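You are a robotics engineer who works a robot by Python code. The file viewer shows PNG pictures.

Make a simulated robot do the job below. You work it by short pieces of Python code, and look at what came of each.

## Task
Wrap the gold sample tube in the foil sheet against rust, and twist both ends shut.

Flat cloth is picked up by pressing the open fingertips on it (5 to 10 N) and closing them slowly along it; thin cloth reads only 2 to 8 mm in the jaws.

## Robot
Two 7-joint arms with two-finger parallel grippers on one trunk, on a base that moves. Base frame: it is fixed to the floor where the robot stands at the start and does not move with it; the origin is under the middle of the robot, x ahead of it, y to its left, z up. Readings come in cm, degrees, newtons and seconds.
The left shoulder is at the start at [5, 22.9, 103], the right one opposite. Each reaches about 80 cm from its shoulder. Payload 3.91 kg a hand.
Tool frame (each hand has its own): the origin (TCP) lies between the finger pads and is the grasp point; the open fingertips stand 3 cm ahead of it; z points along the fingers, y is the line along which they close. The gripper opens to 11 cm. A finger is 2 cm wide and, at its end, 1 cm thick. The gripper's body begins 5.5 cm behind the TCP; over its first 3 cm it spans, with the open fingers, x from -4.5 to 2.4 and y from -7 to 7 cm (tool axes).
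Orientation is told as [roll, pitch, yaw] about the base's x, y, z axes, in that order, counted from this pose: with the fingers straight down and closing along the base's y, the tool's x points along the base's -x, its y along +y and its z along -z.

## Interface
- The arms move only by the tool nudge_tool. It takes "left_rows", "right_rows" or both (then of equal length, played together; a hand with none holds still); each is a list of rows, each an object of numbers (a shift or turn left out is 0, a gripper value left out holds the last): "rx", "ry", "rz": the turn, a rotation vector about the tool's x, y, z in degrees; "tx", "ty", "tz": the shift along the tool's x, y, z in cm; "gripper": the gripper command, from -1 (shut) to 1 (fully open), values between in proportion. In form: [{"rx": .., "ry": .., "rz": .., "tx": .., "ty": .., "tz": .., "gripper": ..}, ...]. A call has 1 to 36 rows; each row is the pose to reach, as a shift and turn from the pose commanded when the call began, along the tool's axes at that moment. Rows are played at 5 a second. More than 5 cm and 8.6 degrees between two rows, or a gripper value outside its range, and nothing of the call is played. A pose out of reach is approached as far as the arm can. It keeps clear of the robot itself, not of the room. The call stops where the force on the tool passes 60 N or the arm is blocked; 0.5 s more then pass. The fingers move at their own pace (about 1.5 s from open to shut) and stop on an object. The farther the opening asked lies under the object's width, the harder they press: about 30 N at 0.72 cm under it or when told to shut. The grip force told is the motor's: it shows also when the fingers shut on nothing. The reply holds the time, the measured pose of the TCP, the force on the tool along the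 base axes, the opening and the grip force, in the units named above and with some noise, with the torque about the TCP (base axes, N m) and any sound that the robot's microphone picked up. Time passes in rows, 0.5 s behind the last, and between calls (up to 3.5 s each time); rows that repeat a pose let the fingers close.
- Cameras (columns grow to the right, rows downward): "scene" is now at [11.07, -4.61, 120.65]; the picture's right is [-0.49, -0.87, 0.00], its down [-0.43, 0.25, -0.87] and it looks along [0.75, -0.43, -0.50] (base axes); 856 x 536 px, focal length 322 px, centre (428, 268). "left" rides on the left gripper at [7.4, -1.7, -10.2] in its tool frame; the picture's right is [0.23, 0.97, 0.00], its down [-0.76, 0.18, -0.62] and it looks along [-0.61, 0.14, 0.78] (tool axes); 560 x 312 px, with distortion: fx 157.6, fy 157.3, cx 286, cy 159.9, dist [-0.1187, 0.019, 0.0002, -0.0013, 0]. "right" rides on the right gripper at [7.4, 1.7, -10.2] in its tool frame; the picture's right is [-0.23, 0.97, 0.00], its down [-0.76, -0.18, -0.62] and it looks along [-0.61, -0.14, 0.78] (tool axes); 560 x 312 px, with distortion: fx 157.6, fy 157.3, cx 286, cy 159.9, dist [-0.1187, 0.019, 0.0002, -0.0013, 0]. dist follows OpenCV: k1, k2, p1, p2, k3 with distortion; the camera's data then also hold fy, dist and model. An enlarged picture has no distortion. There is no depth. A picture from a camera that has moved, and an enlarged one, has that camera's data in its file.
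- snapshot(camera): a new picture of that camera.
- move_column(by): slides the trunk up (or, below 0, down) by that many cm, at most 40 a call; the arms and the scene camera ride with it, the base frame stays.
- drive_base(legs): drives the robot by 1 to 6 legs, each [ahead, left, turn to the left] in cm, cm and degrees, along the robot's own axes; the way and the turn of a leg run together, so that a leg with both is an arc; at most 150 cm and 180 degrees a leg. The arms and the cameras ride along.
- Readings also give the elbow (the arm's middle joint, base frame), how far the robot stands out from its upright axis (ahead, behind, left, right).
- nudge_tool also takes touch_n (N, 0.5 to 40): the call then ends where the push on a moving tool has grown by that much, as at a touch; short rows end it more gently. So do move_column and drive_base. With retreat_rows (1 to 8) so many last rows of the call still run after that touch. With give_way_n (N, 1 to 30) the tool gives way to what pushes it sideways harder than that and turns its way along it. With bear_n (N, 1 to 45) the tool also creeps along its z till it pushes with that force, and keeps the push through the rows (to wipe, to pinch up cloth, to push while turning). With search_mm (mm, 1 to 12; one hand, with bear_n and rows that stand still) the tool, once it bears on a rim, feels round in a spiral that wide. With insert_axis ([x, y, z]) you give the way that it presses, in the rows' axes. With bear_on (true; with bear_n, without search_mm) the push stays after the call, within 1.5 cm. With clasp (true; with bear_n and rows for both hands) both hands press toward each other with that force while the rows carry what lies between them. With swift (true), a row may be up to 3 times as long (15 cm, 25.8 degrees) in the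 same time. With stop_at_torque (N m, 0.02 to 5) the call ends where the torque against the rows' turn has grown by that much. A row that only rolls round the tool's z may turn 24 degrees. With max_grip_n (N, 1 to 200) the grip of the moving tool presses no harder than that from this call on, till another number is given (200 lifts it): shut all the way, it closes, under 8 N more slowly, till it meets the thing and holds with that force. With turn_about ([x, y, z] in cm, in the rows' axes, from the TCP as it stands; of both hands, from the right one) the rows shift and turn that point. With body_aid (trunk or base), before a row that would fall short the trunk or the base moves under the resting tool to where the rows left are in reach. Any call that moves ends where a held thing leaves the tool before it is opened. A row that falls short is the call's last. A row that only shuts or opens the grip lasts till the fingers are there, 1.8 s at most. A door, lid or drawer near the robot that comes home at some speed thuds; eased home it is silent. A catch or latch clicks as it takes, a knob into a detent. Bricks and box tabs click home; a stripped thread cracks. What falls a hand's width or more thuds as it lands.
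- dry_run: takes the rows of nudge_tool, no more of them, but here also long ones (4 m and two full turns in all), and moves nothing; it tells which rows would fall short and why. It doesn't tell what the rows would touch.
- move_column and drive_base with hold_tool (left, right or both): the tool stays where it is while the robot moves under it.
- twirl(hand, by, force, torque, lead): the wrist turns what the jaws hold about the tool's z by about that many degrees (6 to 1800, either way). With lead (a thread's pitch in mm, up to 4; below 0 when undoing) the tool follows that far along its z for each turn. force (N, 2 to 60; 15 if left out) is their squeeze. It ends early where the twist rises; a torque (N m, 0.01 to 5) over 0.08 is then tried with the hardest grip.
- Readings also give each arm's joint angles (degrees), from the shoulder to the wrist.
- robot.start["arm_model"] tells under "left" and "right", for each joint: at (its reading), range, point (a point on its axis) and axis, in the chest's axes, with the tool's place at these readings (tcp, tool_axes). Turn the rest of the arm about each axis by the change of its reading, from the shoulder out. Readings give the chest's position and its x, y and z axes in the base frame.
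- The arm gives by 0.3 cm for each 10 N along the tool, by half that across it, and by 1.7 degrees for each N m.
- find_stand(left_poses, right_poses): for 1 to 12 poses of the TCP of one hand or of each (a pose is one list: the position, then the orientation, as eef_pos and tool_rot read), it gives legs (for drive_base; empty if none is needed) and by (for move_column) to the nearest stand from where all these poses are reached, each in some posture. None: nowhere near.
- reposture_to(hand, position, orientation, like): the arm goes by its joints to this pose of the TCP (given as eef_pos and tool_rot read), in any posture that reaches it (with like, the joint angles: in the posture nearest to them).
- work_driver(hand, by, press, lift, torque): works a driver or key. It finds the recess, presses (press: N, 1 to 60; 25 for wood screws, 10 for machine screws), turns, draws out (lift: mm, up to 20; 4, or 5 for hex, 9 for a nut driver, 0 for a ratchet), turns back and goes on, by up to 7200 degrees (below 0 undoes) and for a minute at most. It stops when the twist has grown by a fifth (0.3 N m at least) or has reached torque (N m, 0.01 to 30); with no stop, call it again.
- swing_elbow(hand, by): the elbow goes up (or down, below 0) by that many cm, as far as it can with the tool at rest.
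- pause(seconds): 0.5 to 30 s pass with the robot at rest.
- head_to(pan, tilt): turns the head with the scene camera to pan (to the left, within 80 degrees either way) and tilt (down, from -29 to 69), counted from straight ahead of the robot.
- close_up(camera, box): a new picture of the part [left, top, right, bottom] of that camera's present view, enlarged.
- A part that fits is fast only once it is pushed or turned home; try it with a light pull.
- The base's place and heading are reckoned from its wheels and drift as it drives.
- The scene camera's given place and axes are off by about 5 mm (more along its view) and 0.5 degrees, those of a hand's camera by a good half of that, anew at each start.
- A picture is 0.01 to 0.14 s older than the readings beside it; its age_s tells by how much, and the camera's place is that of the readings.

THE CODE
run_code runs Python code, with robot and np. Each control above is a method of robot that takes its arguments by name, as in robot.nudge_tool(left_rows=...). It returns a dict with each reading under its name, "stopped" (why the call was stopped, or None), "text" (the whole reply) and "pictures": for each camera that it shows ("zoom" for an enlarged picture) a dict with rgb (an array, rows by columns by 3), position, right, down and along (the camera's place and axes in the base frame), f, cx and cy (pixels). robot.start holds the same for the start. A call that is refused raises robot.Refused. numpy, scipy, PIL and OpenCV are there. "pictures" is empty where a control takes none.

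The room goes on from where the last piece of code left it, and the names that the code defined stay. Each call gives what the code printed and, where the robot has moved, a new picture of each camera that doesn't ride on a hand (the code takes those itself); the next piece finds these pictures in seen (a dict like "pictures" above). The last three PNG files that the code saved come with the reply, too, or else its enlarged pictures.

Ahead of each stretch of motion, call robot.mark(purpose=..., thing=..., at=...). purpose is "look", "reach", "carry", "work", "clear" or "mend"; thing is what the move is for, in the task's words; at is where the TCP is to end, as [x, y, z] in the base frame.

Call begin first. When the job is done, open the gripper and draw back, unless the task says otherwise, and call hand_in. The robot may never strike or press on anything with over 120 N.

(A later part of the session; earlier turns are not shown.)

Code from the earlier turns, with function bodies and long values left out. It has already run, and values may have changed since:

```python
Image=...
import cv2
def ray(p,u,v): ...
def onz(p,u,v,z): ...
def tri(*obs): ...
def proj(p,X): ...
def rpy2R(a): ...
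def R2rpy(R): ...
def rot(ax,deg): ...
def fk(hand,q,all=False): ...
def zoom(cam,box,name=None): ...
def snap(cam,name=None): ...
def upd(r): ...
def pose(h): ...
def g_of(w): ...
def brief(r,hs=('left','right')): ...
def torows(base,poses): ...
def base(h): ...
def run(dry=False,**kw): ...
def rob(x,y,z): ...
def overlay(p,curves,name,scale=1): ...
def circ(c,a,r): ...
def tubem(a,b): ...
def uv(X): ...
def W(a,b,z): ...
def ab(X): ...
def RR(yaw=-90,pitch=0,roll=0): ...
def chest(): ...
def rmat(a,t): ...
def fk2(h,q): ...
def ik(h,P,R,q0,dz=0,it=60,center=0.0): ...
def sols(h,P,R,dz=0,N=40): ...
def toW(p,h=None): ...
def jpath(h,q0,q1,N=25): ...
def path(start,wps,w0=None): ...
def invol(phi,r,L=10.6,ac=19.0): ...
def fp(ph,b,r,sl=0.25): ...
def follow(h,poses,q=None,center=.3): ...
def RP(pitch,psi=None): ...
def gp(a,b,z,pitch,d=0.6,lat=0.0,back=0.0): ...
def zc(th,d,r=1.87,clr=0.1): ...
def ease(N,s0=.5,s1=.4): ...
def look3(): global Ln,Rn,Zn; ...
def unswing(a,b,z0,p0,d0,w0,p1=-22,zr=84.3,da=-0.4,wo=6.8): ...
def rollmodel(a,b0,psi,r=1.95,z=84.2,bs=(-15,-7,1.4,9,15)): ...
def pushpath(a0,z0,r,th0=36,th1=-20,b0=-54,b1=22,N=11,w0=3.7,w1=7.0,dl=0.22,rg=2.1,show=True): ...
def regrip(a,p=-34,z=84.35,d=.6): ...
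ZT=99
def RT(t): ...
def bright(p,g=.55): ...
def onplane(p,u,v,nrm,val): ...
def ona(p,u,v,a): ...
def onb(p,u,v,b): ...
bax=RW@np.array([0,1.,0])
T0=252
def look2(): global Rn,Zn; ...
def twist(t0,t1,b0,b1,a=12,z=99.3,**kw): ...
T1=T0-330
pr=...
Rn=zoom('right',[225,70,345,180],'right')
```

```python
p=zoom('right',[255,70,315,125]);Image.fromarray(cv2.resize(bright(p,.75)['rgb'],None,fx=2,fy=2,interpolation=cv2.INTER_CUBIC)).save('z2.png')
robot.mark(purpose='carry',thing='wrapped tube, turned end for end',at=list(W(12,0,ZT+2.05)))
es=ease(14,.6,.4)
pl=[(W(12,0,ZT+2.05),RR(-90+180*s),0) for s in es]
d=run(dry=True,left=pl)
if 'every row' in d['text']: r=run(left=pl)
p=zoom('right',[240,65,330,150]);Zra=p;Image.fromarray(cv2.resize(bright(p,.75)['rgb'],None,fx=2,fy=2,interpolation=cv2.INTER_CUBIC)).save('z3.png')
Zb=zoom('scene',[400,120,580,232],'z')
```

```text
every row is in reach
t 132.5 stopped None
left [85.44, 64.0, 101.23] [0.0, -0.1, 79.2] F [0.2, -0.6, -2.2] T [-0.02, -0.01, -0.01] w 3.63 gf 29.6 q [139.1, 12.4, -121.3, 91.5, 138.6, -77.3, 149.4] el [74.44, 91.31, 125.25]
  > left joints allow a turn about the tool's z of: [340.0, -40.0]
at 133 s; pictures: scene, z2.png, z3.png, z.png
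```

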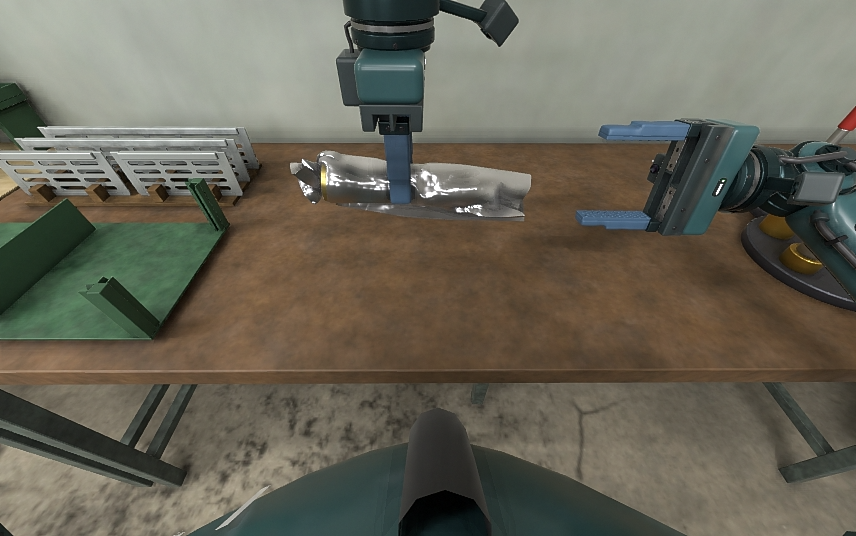

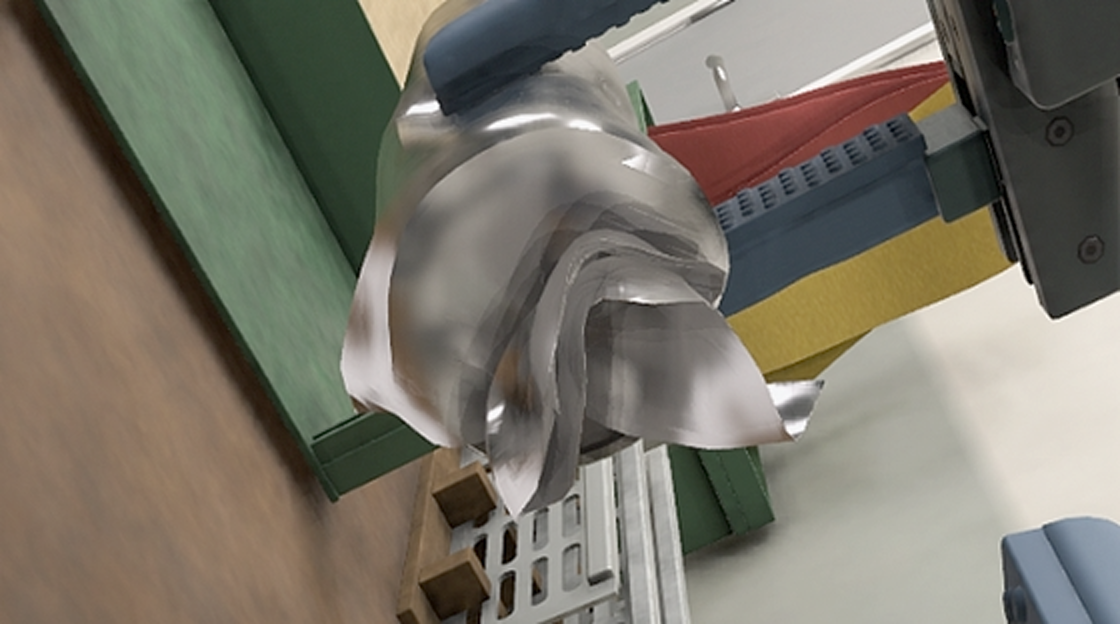

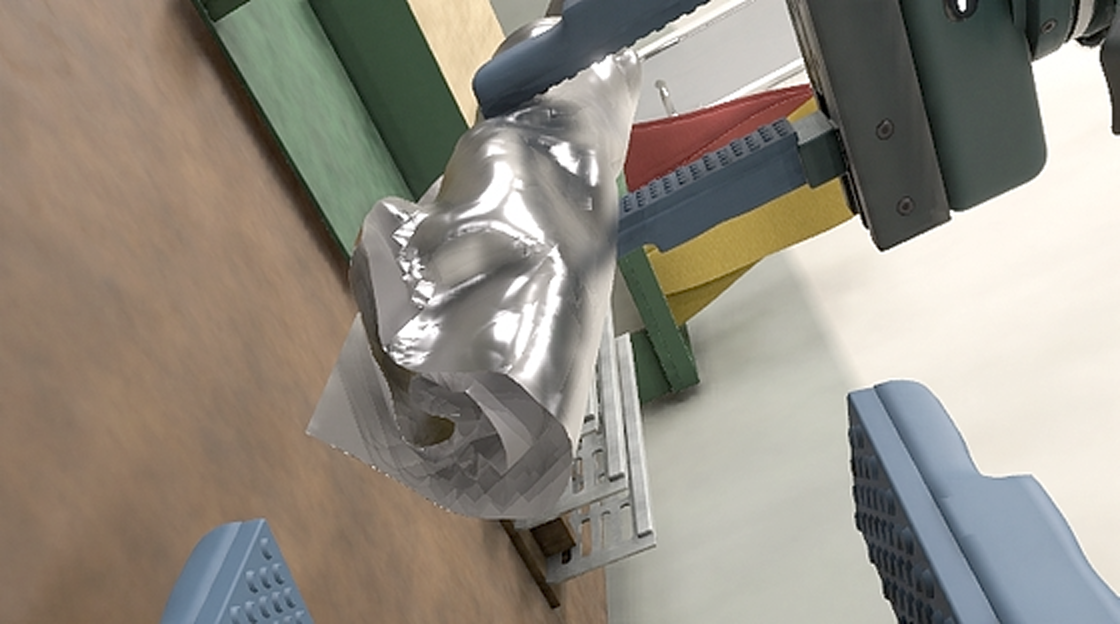

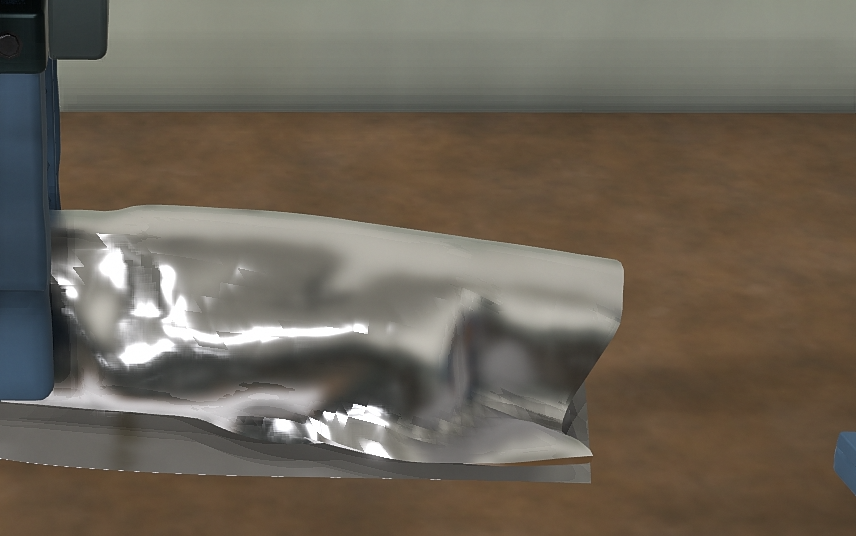

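```python
Zc=zoom('scene',[280,140,380,215],'z');Zd=zoom('scene',[305,158,345,205],'z2');snap('left','left');
```

```text
at 133 s; pictures: z.png, z2.png, left.png
```

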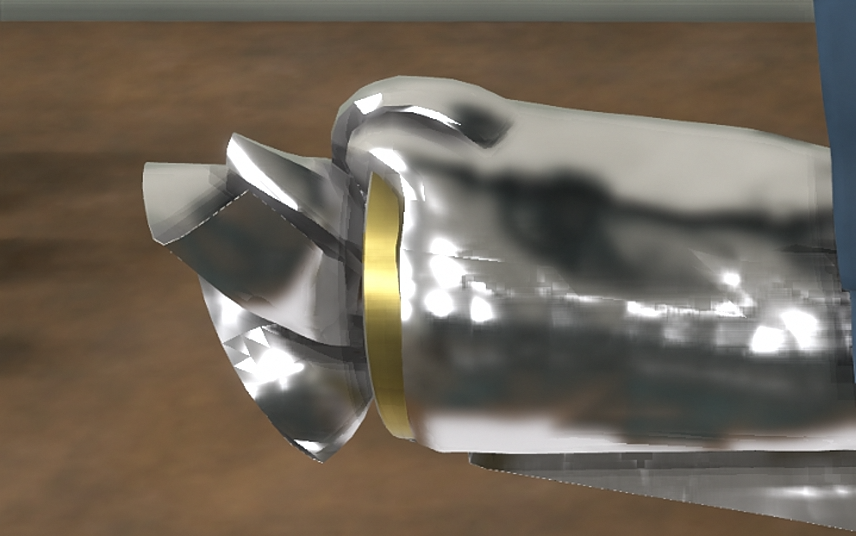

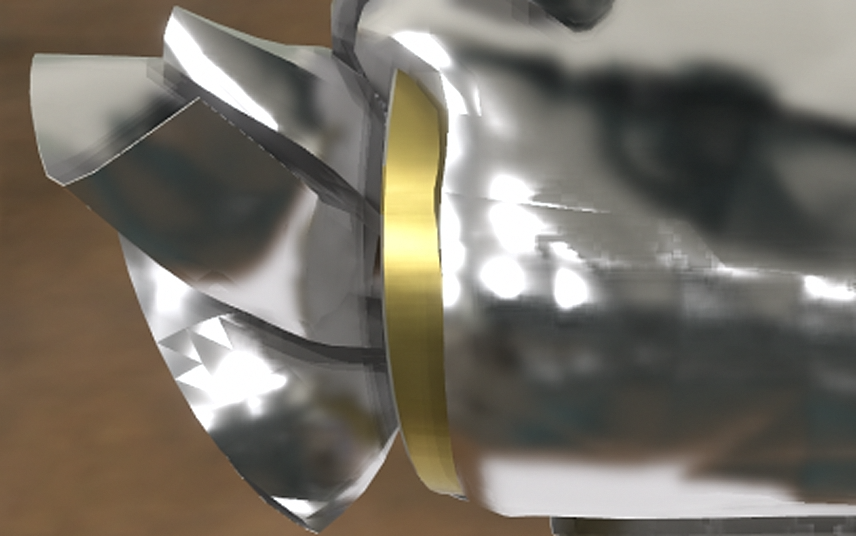

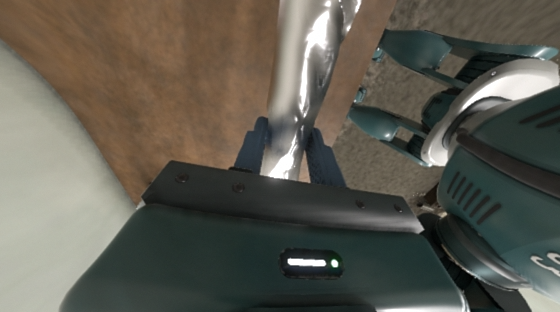

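```python
x,e=tri((Zb,590,483),(Zra,153,216));print('seam corner',ab(x),e)
x,e=tri((Zb,592,455),(Zra,192,176));print('fold',ab(x),e)
print('mouth top',ona(Zb,623,265,12.3),'crease',ona(Zb,465,350,10.6))
print('head rim',ona(Zc,365,260,10.1),ona(Zc,402,260,10.1),ona(Zc,410,438,11),ona(Zc,372,172,11.3))
print(ab(pose('left')[0]))
m=[circ(W(12,b,99.05),bax,1.8) for b in(-1,-4,-8.8)]+[circ(W(12,8.5,99.25),bax,2.25)]+[[W(12,-8.8,99.05),W(12,-14.3,99.0)]]
overlay(bright(Zra,.75),m,'z',2);overlay(Zb,m,'z2');overlay(Zc,m,'z3')
```

```text
seam corner [ 11.2 -14.4  94.6] [0.09, 0.09]
fold [ 10.5 -13.9  96.3] [0.19, 0.19]
mouth top [ 12.3 -14.2 100. ] crease [ 10.6 -10.5  98.9]
head rim [ 10.1   7.6 101.1] [ 10.1   7.1 101.2] [11.   8.  97.6] [ 11.3   7.6 101.8]
[ 11.9   0.1 101.2]
at 133 s; pictures: z.png, z2.png, z3.png
```

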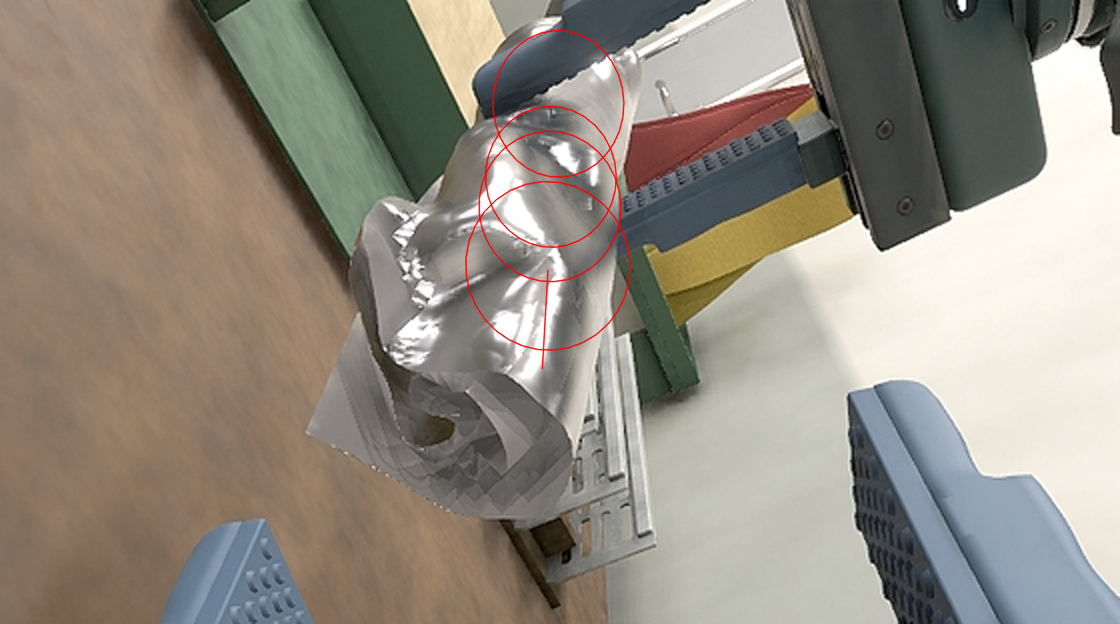

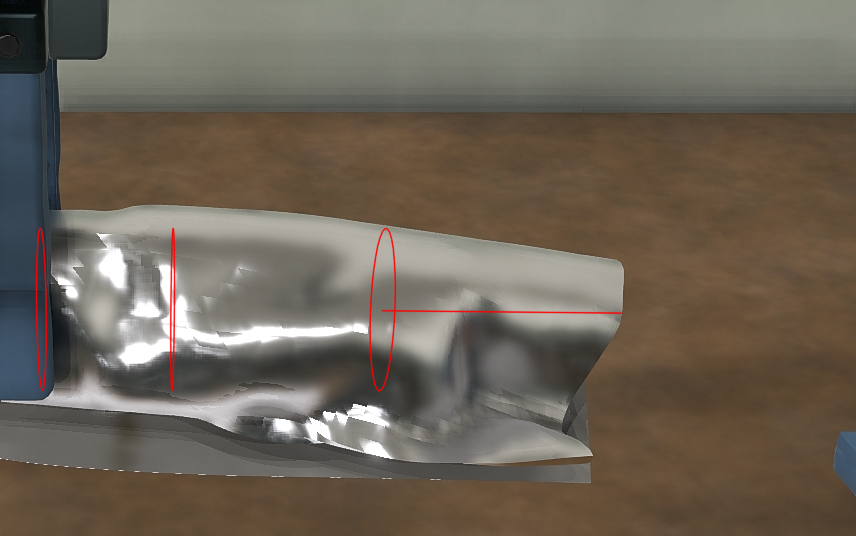

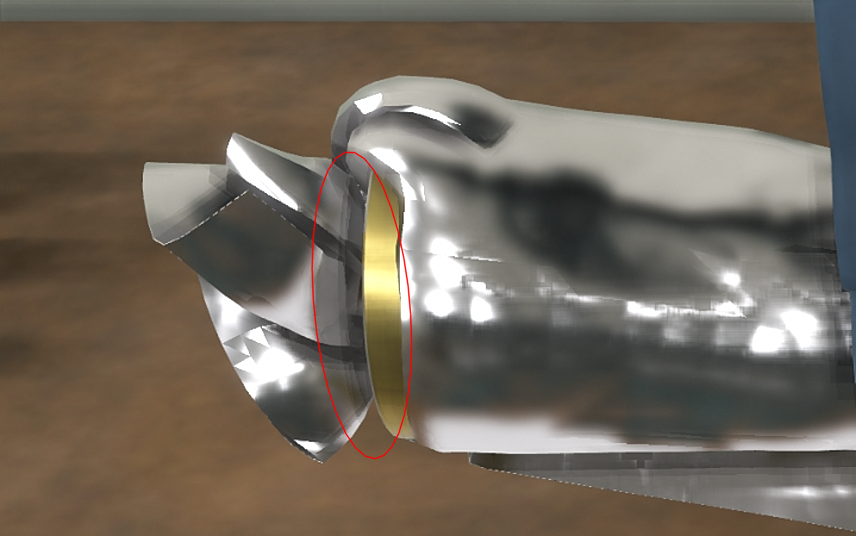

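```python
A2,Z2_=11.9,98.2
robot.mark(purpose='reach',thing='foil end at the thin end of the tube',at=list(W(A2,-14.7,Z2_)))
pr=path(base('right'),[(3,W(A2,-19.5,Z2_),RT(T1),10.2),(4,W(A2,-14.8,Z2_),RT(T1),10.2)],8)
r=run(right=pr)
p=zoom('right',[220,70,360,190]);Image.fromarray(cv2.resize(bright(p,.75)['rgb'],None,fx=2,fy=2,interpolation=cv2.INTER_CUBIC)).save('z2.png')
Zn=zoom('scene',[430,130,590,230],'z')
```

```text
t 134.4 stopped None
right [82.67, 49.4, 98.23] [90.1, 12.4, -10.7] F [-0.1, -1.4, 0.1] T [0.02, -0.05, -0.01] w 10.22 gf 0.1 q [35.2, 48.5, -26.4, 110.5, -44.8, 57.2, -137.8] el [53.45, 20.33, 86.65]
  > right joints allow a turn about the tool's z of: [360.0, -50.0]
at 134 s; pictures: scene, z2.png, z.png
```

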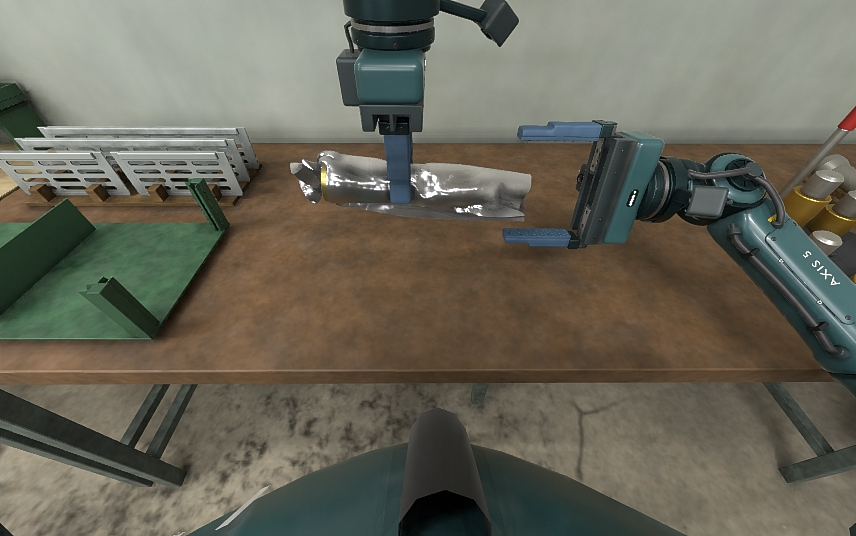

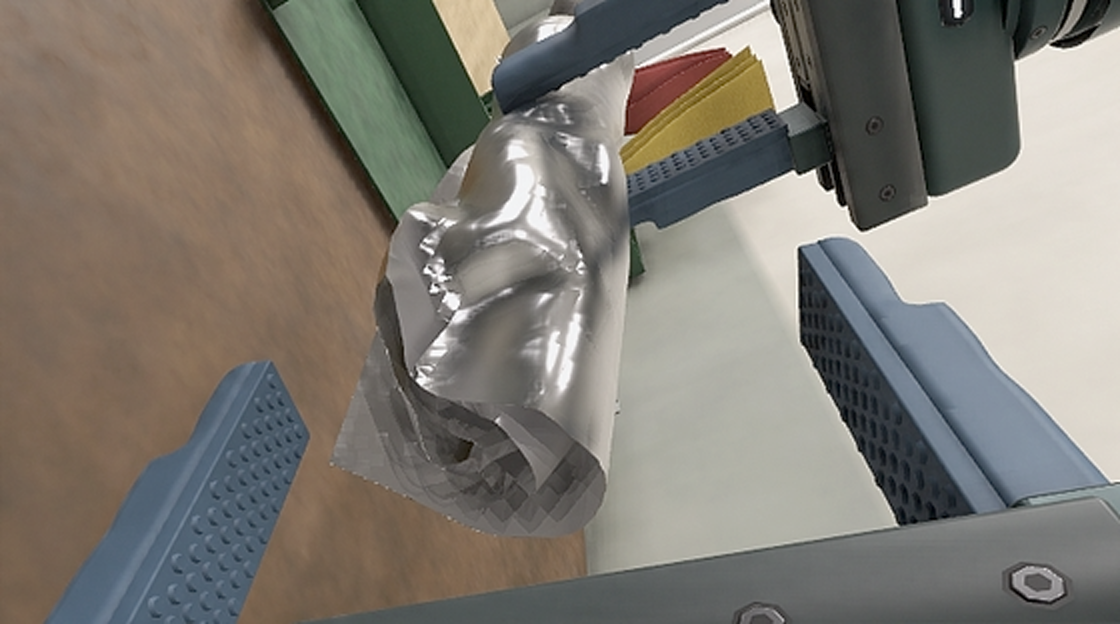

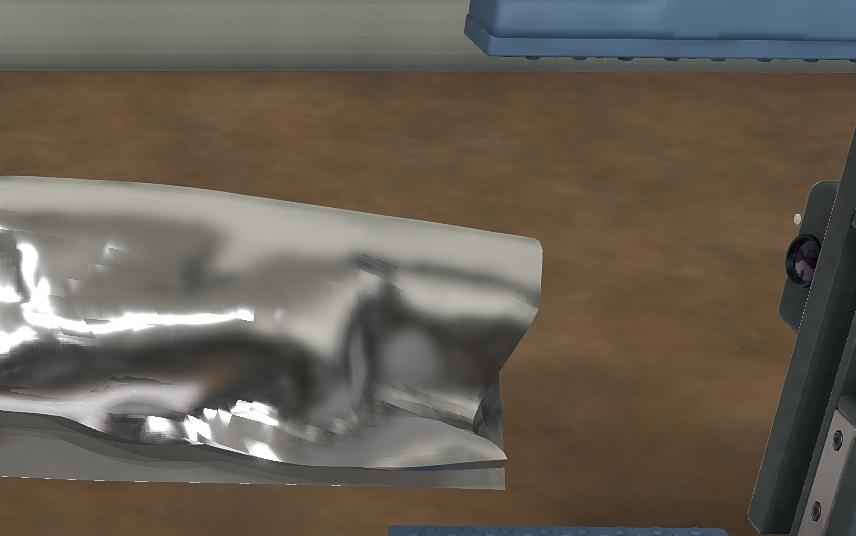

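```python
robot.mark(purpose='work',thing='foil end, pinched and twisted shut',at=list(W(A2,-13.3,Z2_)))
pr=[(W(A2,b,Z2_),RT(T1),w) for b,w in [(-14.6,8.7),(-14.55,7.2),(-14.55,5.8),(-14.5,4.5),(-14.5,3.3),(-14.45,2.2),(-14.4,1.1),(-14.35,0),(-14.35,0)]]
r=run(right=pr,max_grip_n=30)
zoom('scene',[430,130,590,230],'z2')
r=twist(T1,T1+102,-14.35,-13.85,a=A2,z=Z2_)
def look2():
    global Rn,Zn
    Rn=zoom('right',[225,75,345,165]);Image.fromarray(cv2.resize(bright(Rn,.75)['rgb'],None,fx=2,fy=2,interpolation=cv2.INTER_CUBIC)).save('right.png');Zn=zoom('scene',[430,135,580,229],'z')
look2()
```

```text
t 143.1 stopped None
right [82.74, 49.99, 98.4] [90.0, 12.5, -11.1] F [-0.8, 2.6, 0.7] T [-0.02, 0.01, 0.05] w 0.29 gf 5.2 q [35.8, 48.1, -27.1, 111.0, -45.7, 56.2, -136.9] el [53.65, 20.67, 86.5]
  > right joints allow a turn about the tool's z of: [360.0, -50.0]
t 146.1 stopped None
right [83.0, 50.32, 98.43] [-90.1, 65.5, 168.7] F [2.6, 0.8, -0.5] T [-0.03, -0.07, -0.09] w 0.31 gf 6.1 q [51.7, 58.9, -50.5, 111.1, -26.8, 46.6, -49.6] el [53.45, 17.17, 92.9]
  > right joints allow a turn about the tool's z of: [280.0, -150.0]
left [85.33, 63.78, 101.15] [-3.2, -0.7, -2.5] [0.04, 0.11, -0.2] 3.63
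at 146 s; pictures: scene, z2.png, right.png, z.png
```

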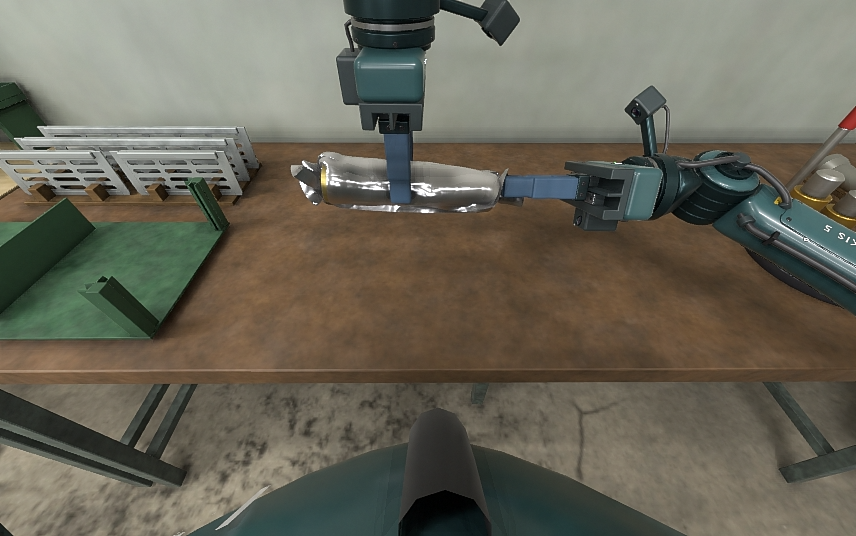

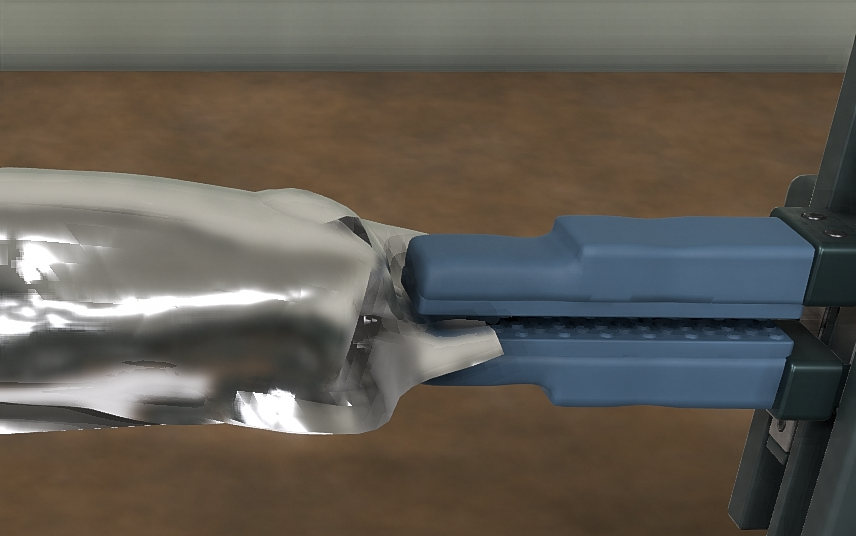

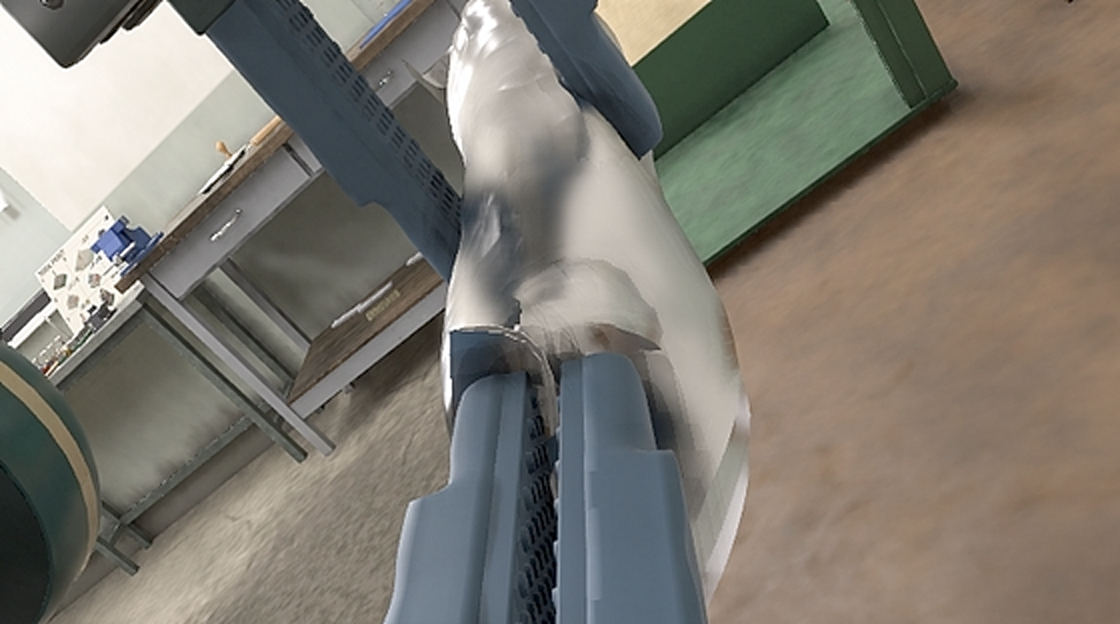

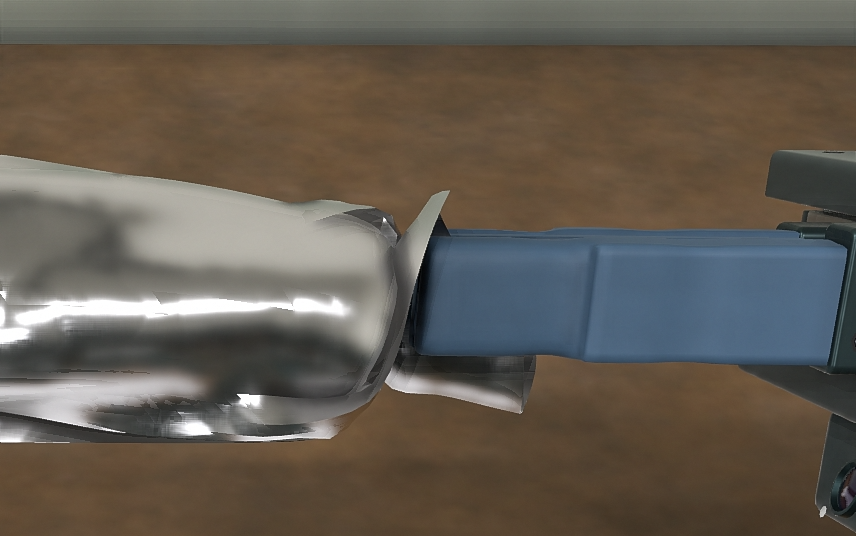

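```python
print(ona(Zn,385,300,10.6),ona(Zn,300,203,12.5),ona(Zn,420,300,10.8),ab(pose('right')[0]))
r=twist(T1+102,T1+178,-13.85,-13.85,a=12.05,z=Z2_,max_grip_n=200)
look2()
```

```text
[ 10.6 -10.4  99.5] [ 12.5  -8.9 100.4] [ 10.8 -11.1  99.3] [ 12.1 -13.8  98.4]
t 148.2 stopped None
right [83.26, 50.36, 98.36] [-90.0, -10.2, 168.5] F [5.1, 2.3, 1.0] T [-0.04, -0.1, -0.18] w 0.31 gf 5.4 q [65.2, 62.5, -68.1, 110.6, -14.2, 43.7, 15.2] el [53.55, 16.52, 96.95]
  > right joints allow a turn about the tool's z of: [200.0, -230.0]
left [85.3, 63.84, 101.1] [-5.7, -1.3, -2.0] [-0.09, 0.25, -0.51] 3.67
at 148 s; pictures: scene, right.png, z.png
```

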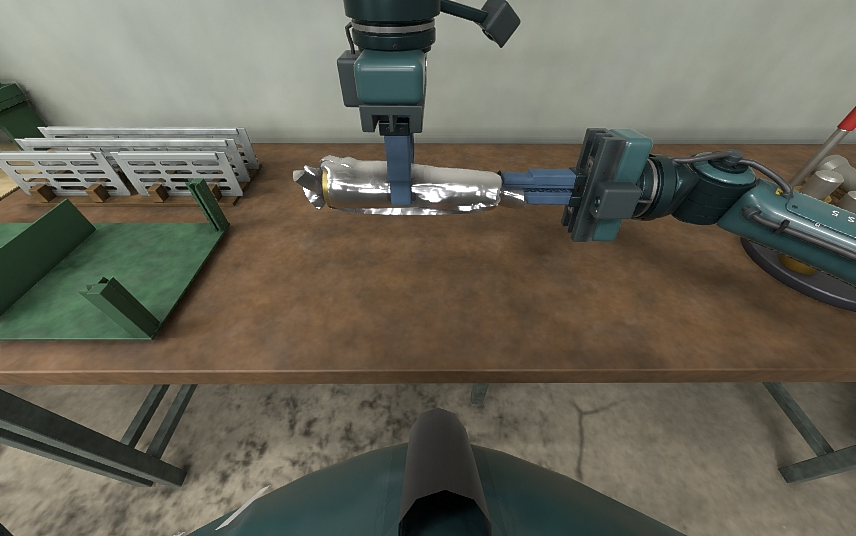

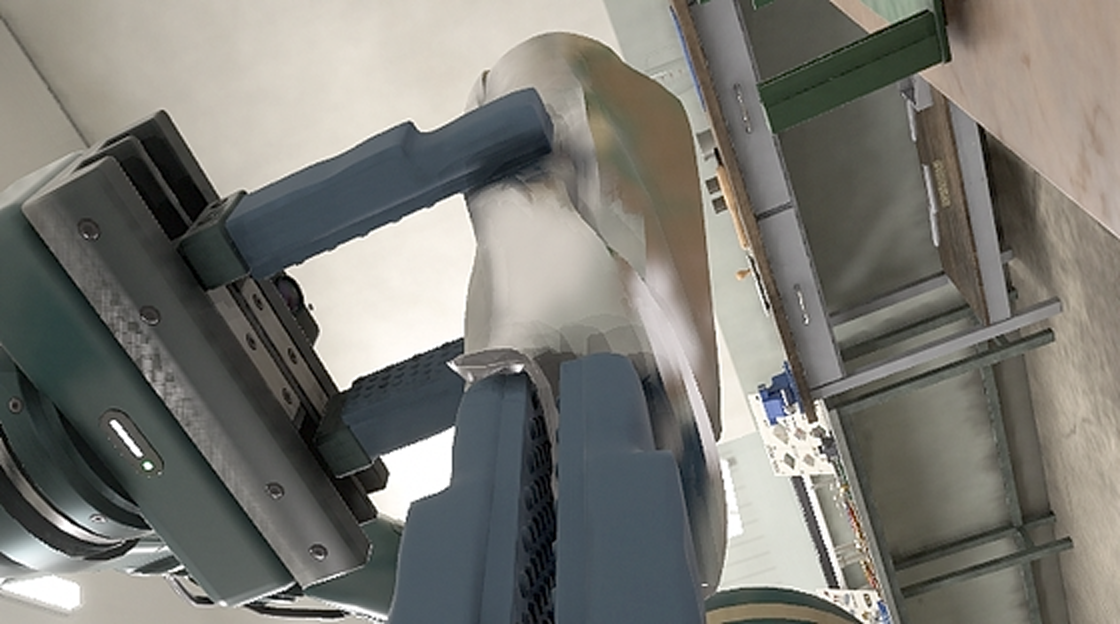

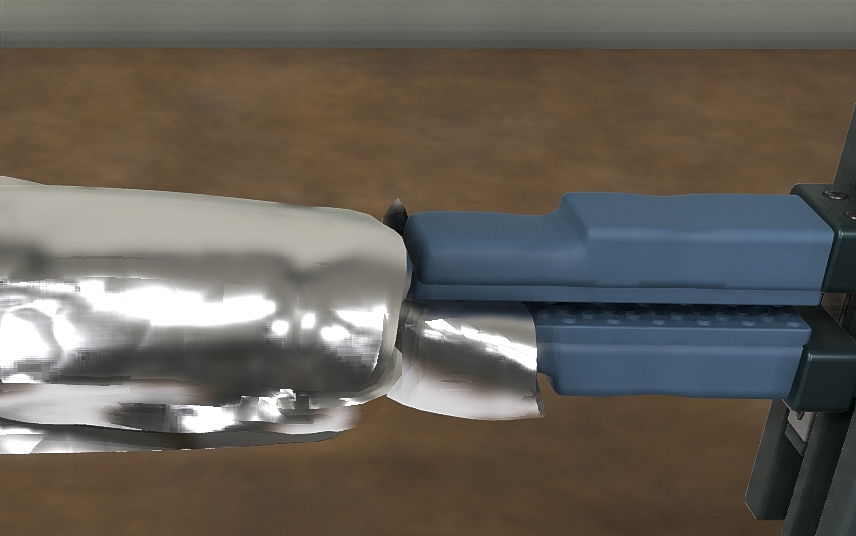

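```python
t0,t1=T1+178,T1+246;N=8
pr=[(W(12.05+.45*min(1,i/3),-13.85,Z2_+.05),RT(t0+(t1-t0)*i/N),0) for i in range(1,N+1)]
r=run(right=pr);print('left',r['left_eef_pos'],r['left_ft_force'],r['left_torque'],r['left_gripper_width'])
zoom('scene',[280,140,380,215],'z2');look2()
```

```text
t 150.2 stopped None
right [83.7, 50.22, 98.34] [-88.6, -78.5, 167.2] F [3.2, 2.4, -0.1] T [-0.08, -0.03, -0.11] w 0.31 gf 5.4 q [77.2, 63.3, -82.4, 109.5, -5.2, 43.4, 76.2] el [54.4, 15.86, 99.62]
  > right joints allow a turn about the tool's z of: [130.0, -290.0]
left [85.3, 63.77, 101.12] [-3.9, -1.9, -2.0] [-0.2, 0.16, -0.34] 3.67
at 150 s; pictures: scene, z2.png, right.png, z.png
```

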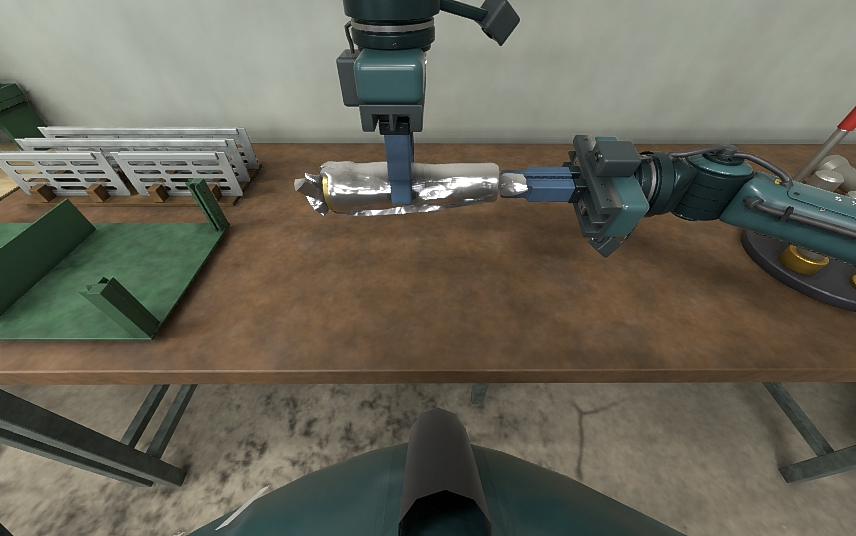

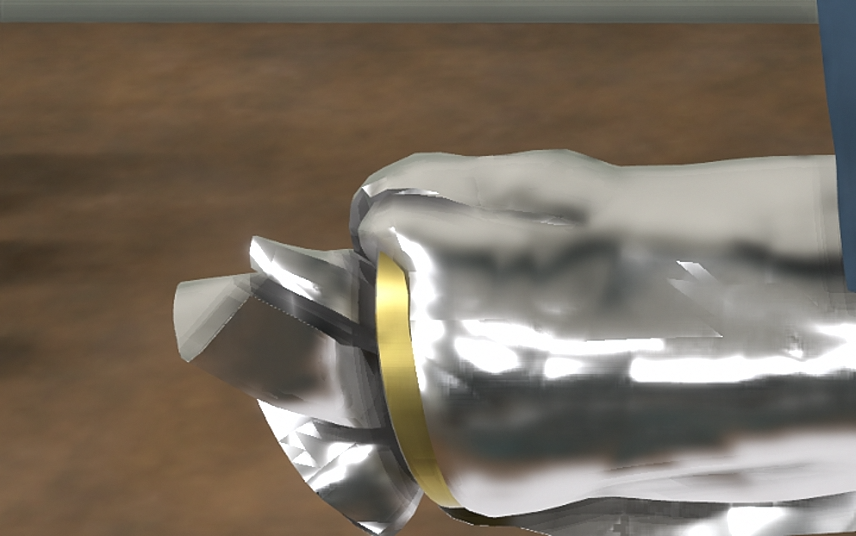

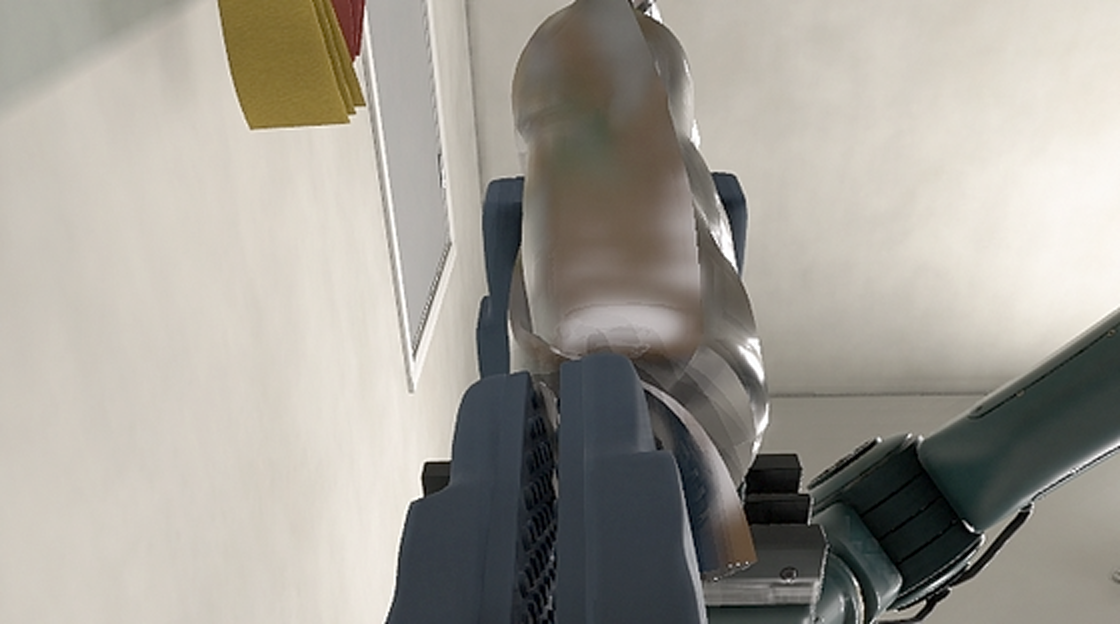

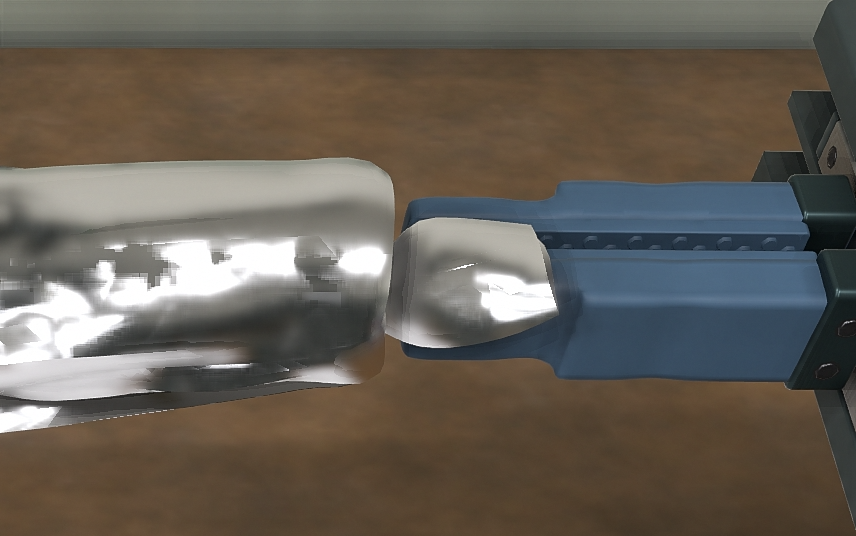

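```python
t0,t1=T1+246,T1+314;N=8
pr=[(W(12.5+.2*min(1,i/3),-13.85,Z2_+.05),RT(t0+(t1-t0)*i/N),0) for i in range(1,N+1)]
r=run(right=pr);print('left',r['left_eef_pos'],r['left_ft_force'],r['left_torque'],r['left_gripper_width'])
snap('left','z2');look2()
```

```text
t 152.3 stopped None
right [83.68, 50.21, 98.32] [90.3, -33.4, -10.9] F [-2.4, 1.4, -0.4] T [-0.08, -0.05, 0.1] w 0.26 gf 4.1 q [90.1, 62.9, -98.5, 108.8, 5.9, 44.5, 135.0] el [54.68, 15.78, 102.55]
  > right joints allow a turn about the tool's z of: [60.0, -360.0]
left [85.51, 63.83, 101.22] [2.7, -1.1, -1.5] [-0.09, -0.07, 0.28] 3.67
at 152 s; pictures: scene, z2.png, right.png, z.png
```

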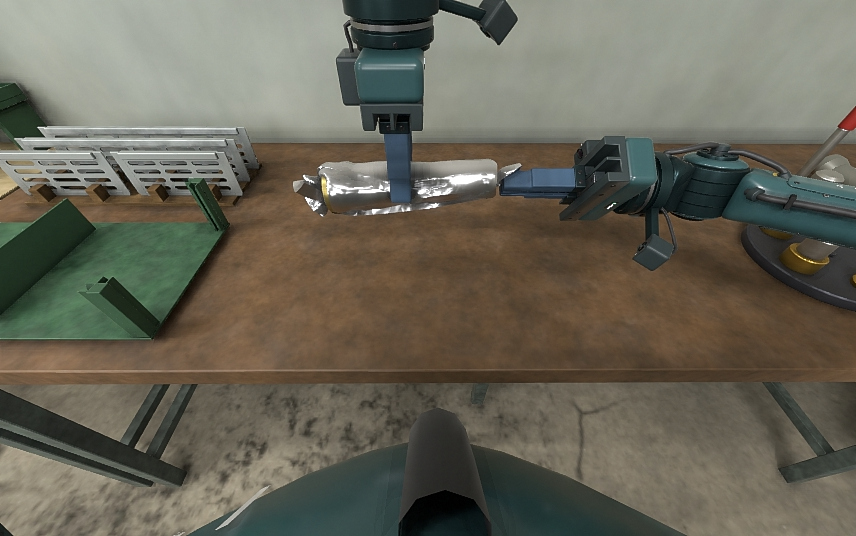

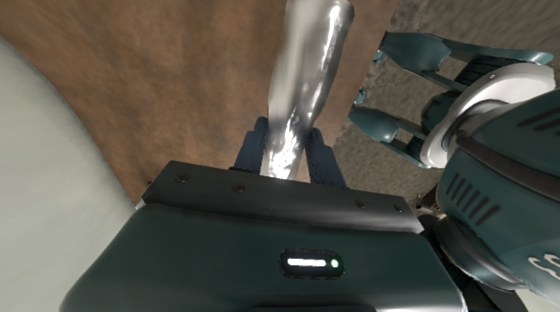

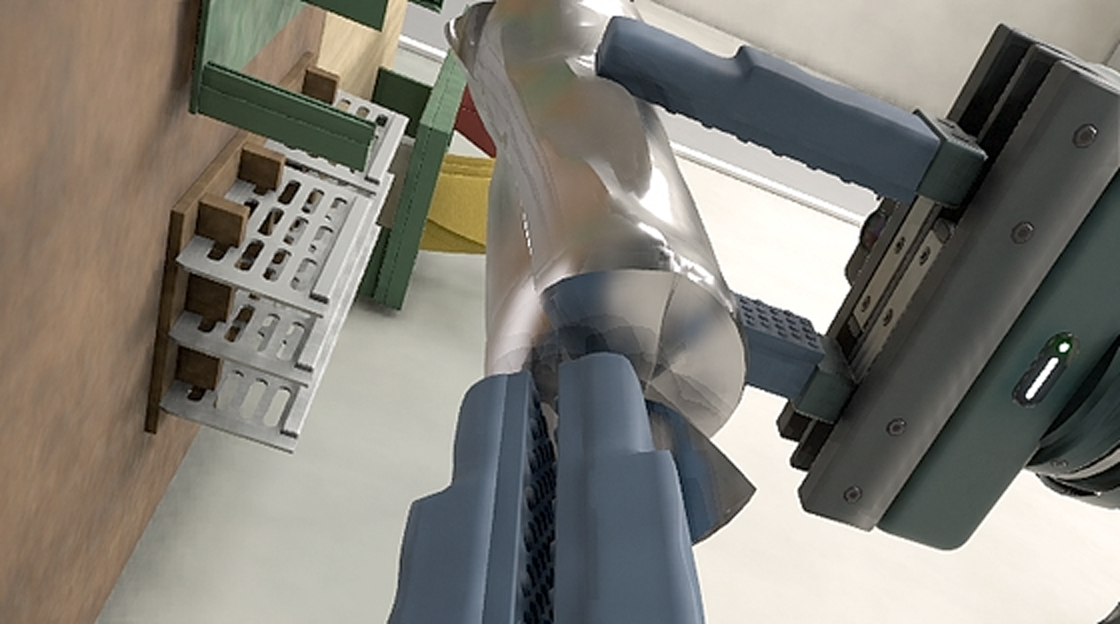

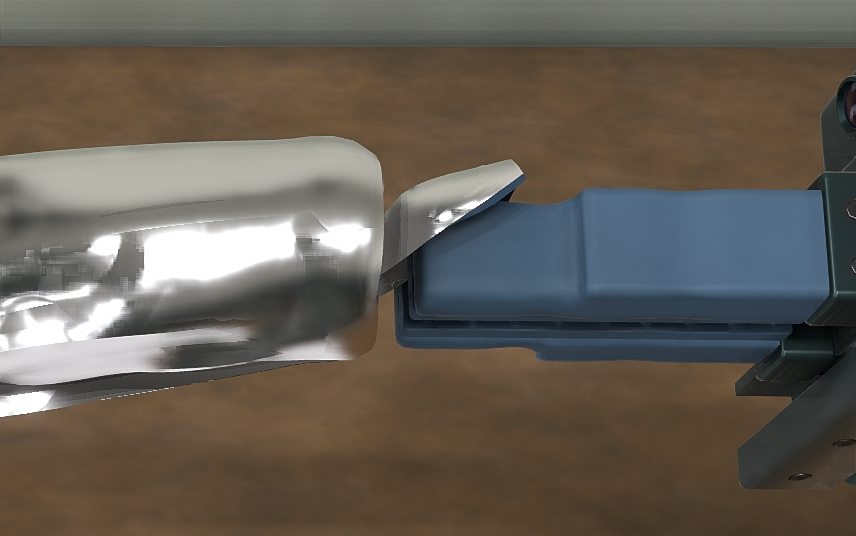

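```python
T2=T1+314
robot.mark(purpose='clear',thing='twisted foil end',at=list(W(12.5,-20,98.4)))
pr=[(W(12.6,b,98.3),RT(T2),w) for b,w in [(-13.85,.9),(-13.9,.9),(-14.3,.9),(-15.2,.9),(-16.5,.9),(-18,1.6),(-19.3,3.5),(-20,5)]]
r=run(right=pr)
p=zoom('right',[245,80,325,150]);Image.fromarray(cv2.resize(bright(p,.75)['rgb'],None,fx=2,fy=2,interpolation=cv2.INTER_CUBIC)).save('right.png');Zn=zoom('scene',[450,140,560,209],'z');zoom('scene',[270,130,540,235],'z2');
```

```text
t 154.4 stopped None
right [82.31, 44.27, 98.18] [90.4, -33.8, -11.4] F [0.4, -0.6, 0.8] T [0.05, 0.02, 0.01] w 5.01 gf 0.1 q [90.1, 70.5, -98.5, 106.1, 4.0, 54.0, 136.0] el [51.01, 15.03, 102.43]
  > right joints allow a turn about the tool's z of: [40.0, -360.0]
at 154 s; pictures: scene, right.png, z.png, z2.png
```

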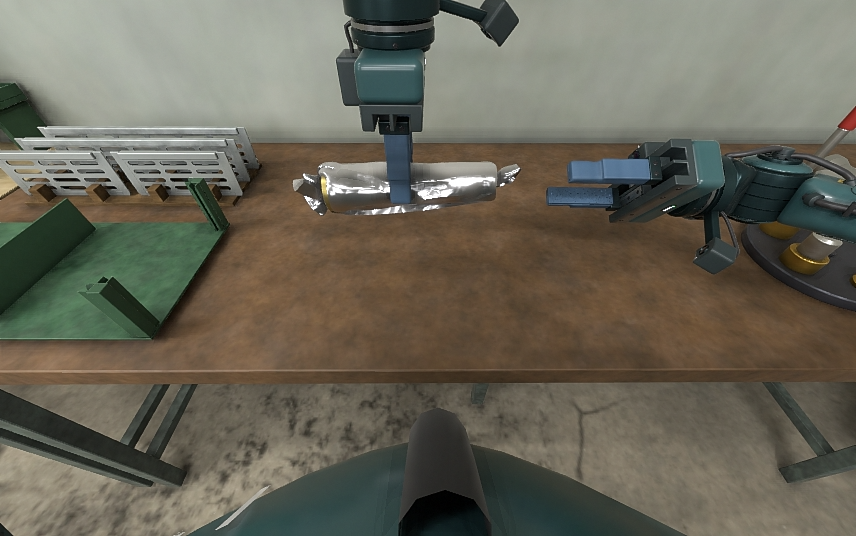

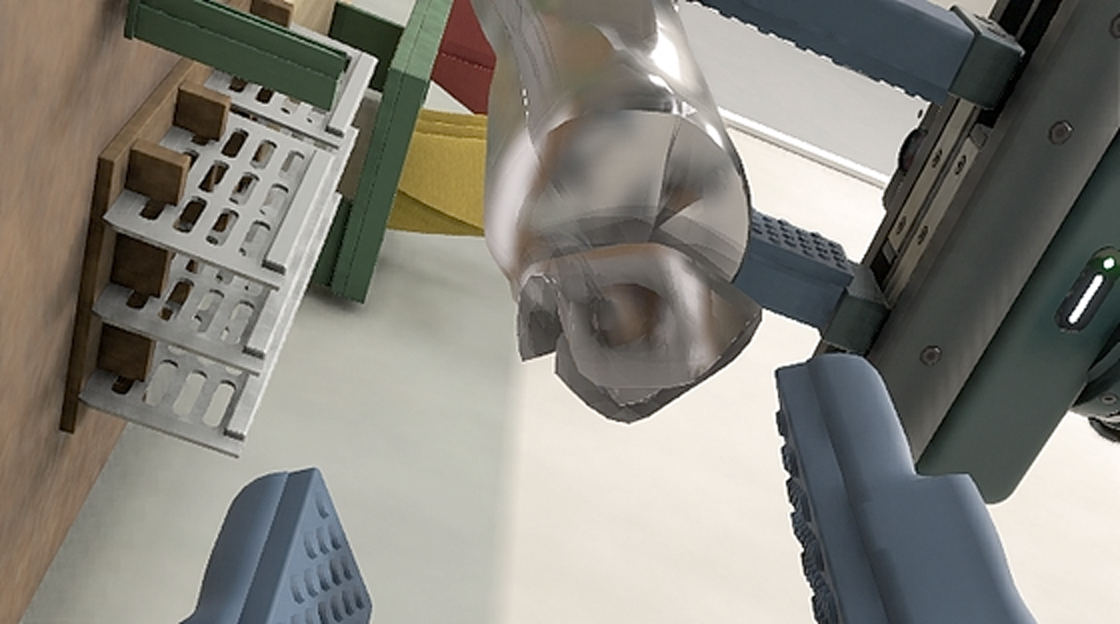

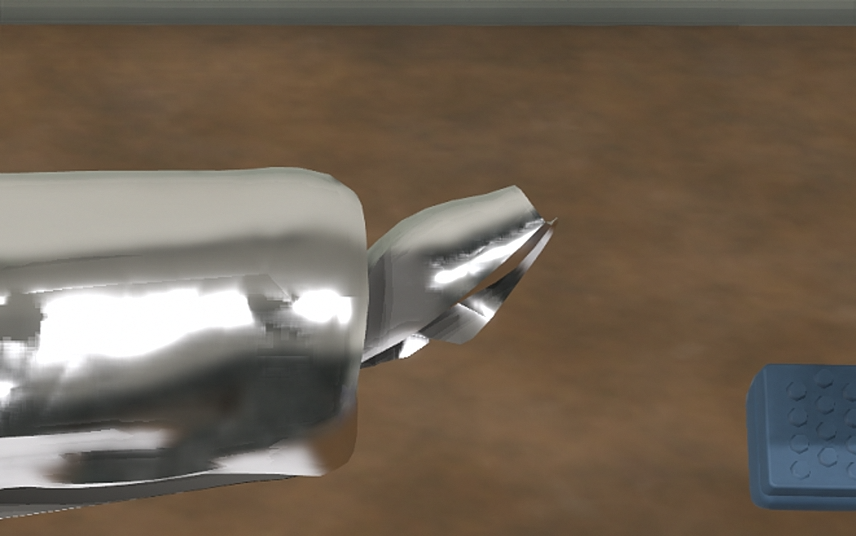

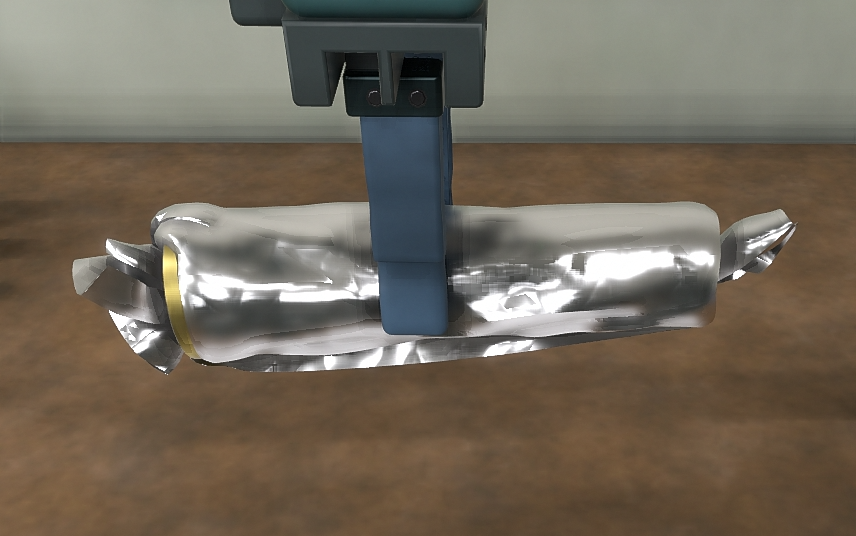

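```python
robot.mark(purpose='mend',thing='bare strip at the thick end of the tube',at=list(W(12,-12,98.6)))
es=ease(14,.6,.4)
pl=[(W(12,0,ZT+2.05),RR(90-180*s),0) for s in es]
PRk,RRk=base('right')
pr=[(PRk,RRk@rot([0,0,1],(100-T2)*s),5+2.5*s) for s in es]
d=run(dry=True,left=pl,right=pr)
if 'every row' in d['text']: r=run(left=pl,right=pr)
def rz(box,name='right'):
    p=zoom('right',box);Image.fromarray(cv2.resize(bright(p,.7)['rgb'],None,fx=2,fy=2,interpolation=cv2.INTER_CUBIC)).save(name+'.png');return p
Rn=rz([245,70,325,140]);Zn=zoom('scene',[440,135,550,215],'z');zoom('scene',[270,130,540,235],'z2');
```

```text
every row is in reach
t 157.8 stopped None
left [85.47, 63.93, 101.0] [0.1, -0.1, -100.7] F [-0.3, 0.3, -2.6] T [-0.05, 0.01, 0.04] w 3.67 gf 30.0 q [116.2, 19.1, -91.9, 91.6, 115.0, -95.9, -16.6] el [80.95, 93.21, 115.97]
right [82.38, 44.32, 98.43] [-90.0, -10.1, 169.1] F [0.2, 0.5, -1.1] T [-0.02, 0.01, 0.0] w 7.75 gf 0.1 q [70.9, 69.8, -75.0, 105.7, -6.3, 54.7, 8.7] el [50.73, 14.89, 99.39]
  > left joints allow a turn about the tool's z of: [160.0, -220.0]
  > right joints allow a turn about the tool's z of: [190.0, -230.0]
at 158 s; pictures: scene, right.png, z.png, z2.png
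```

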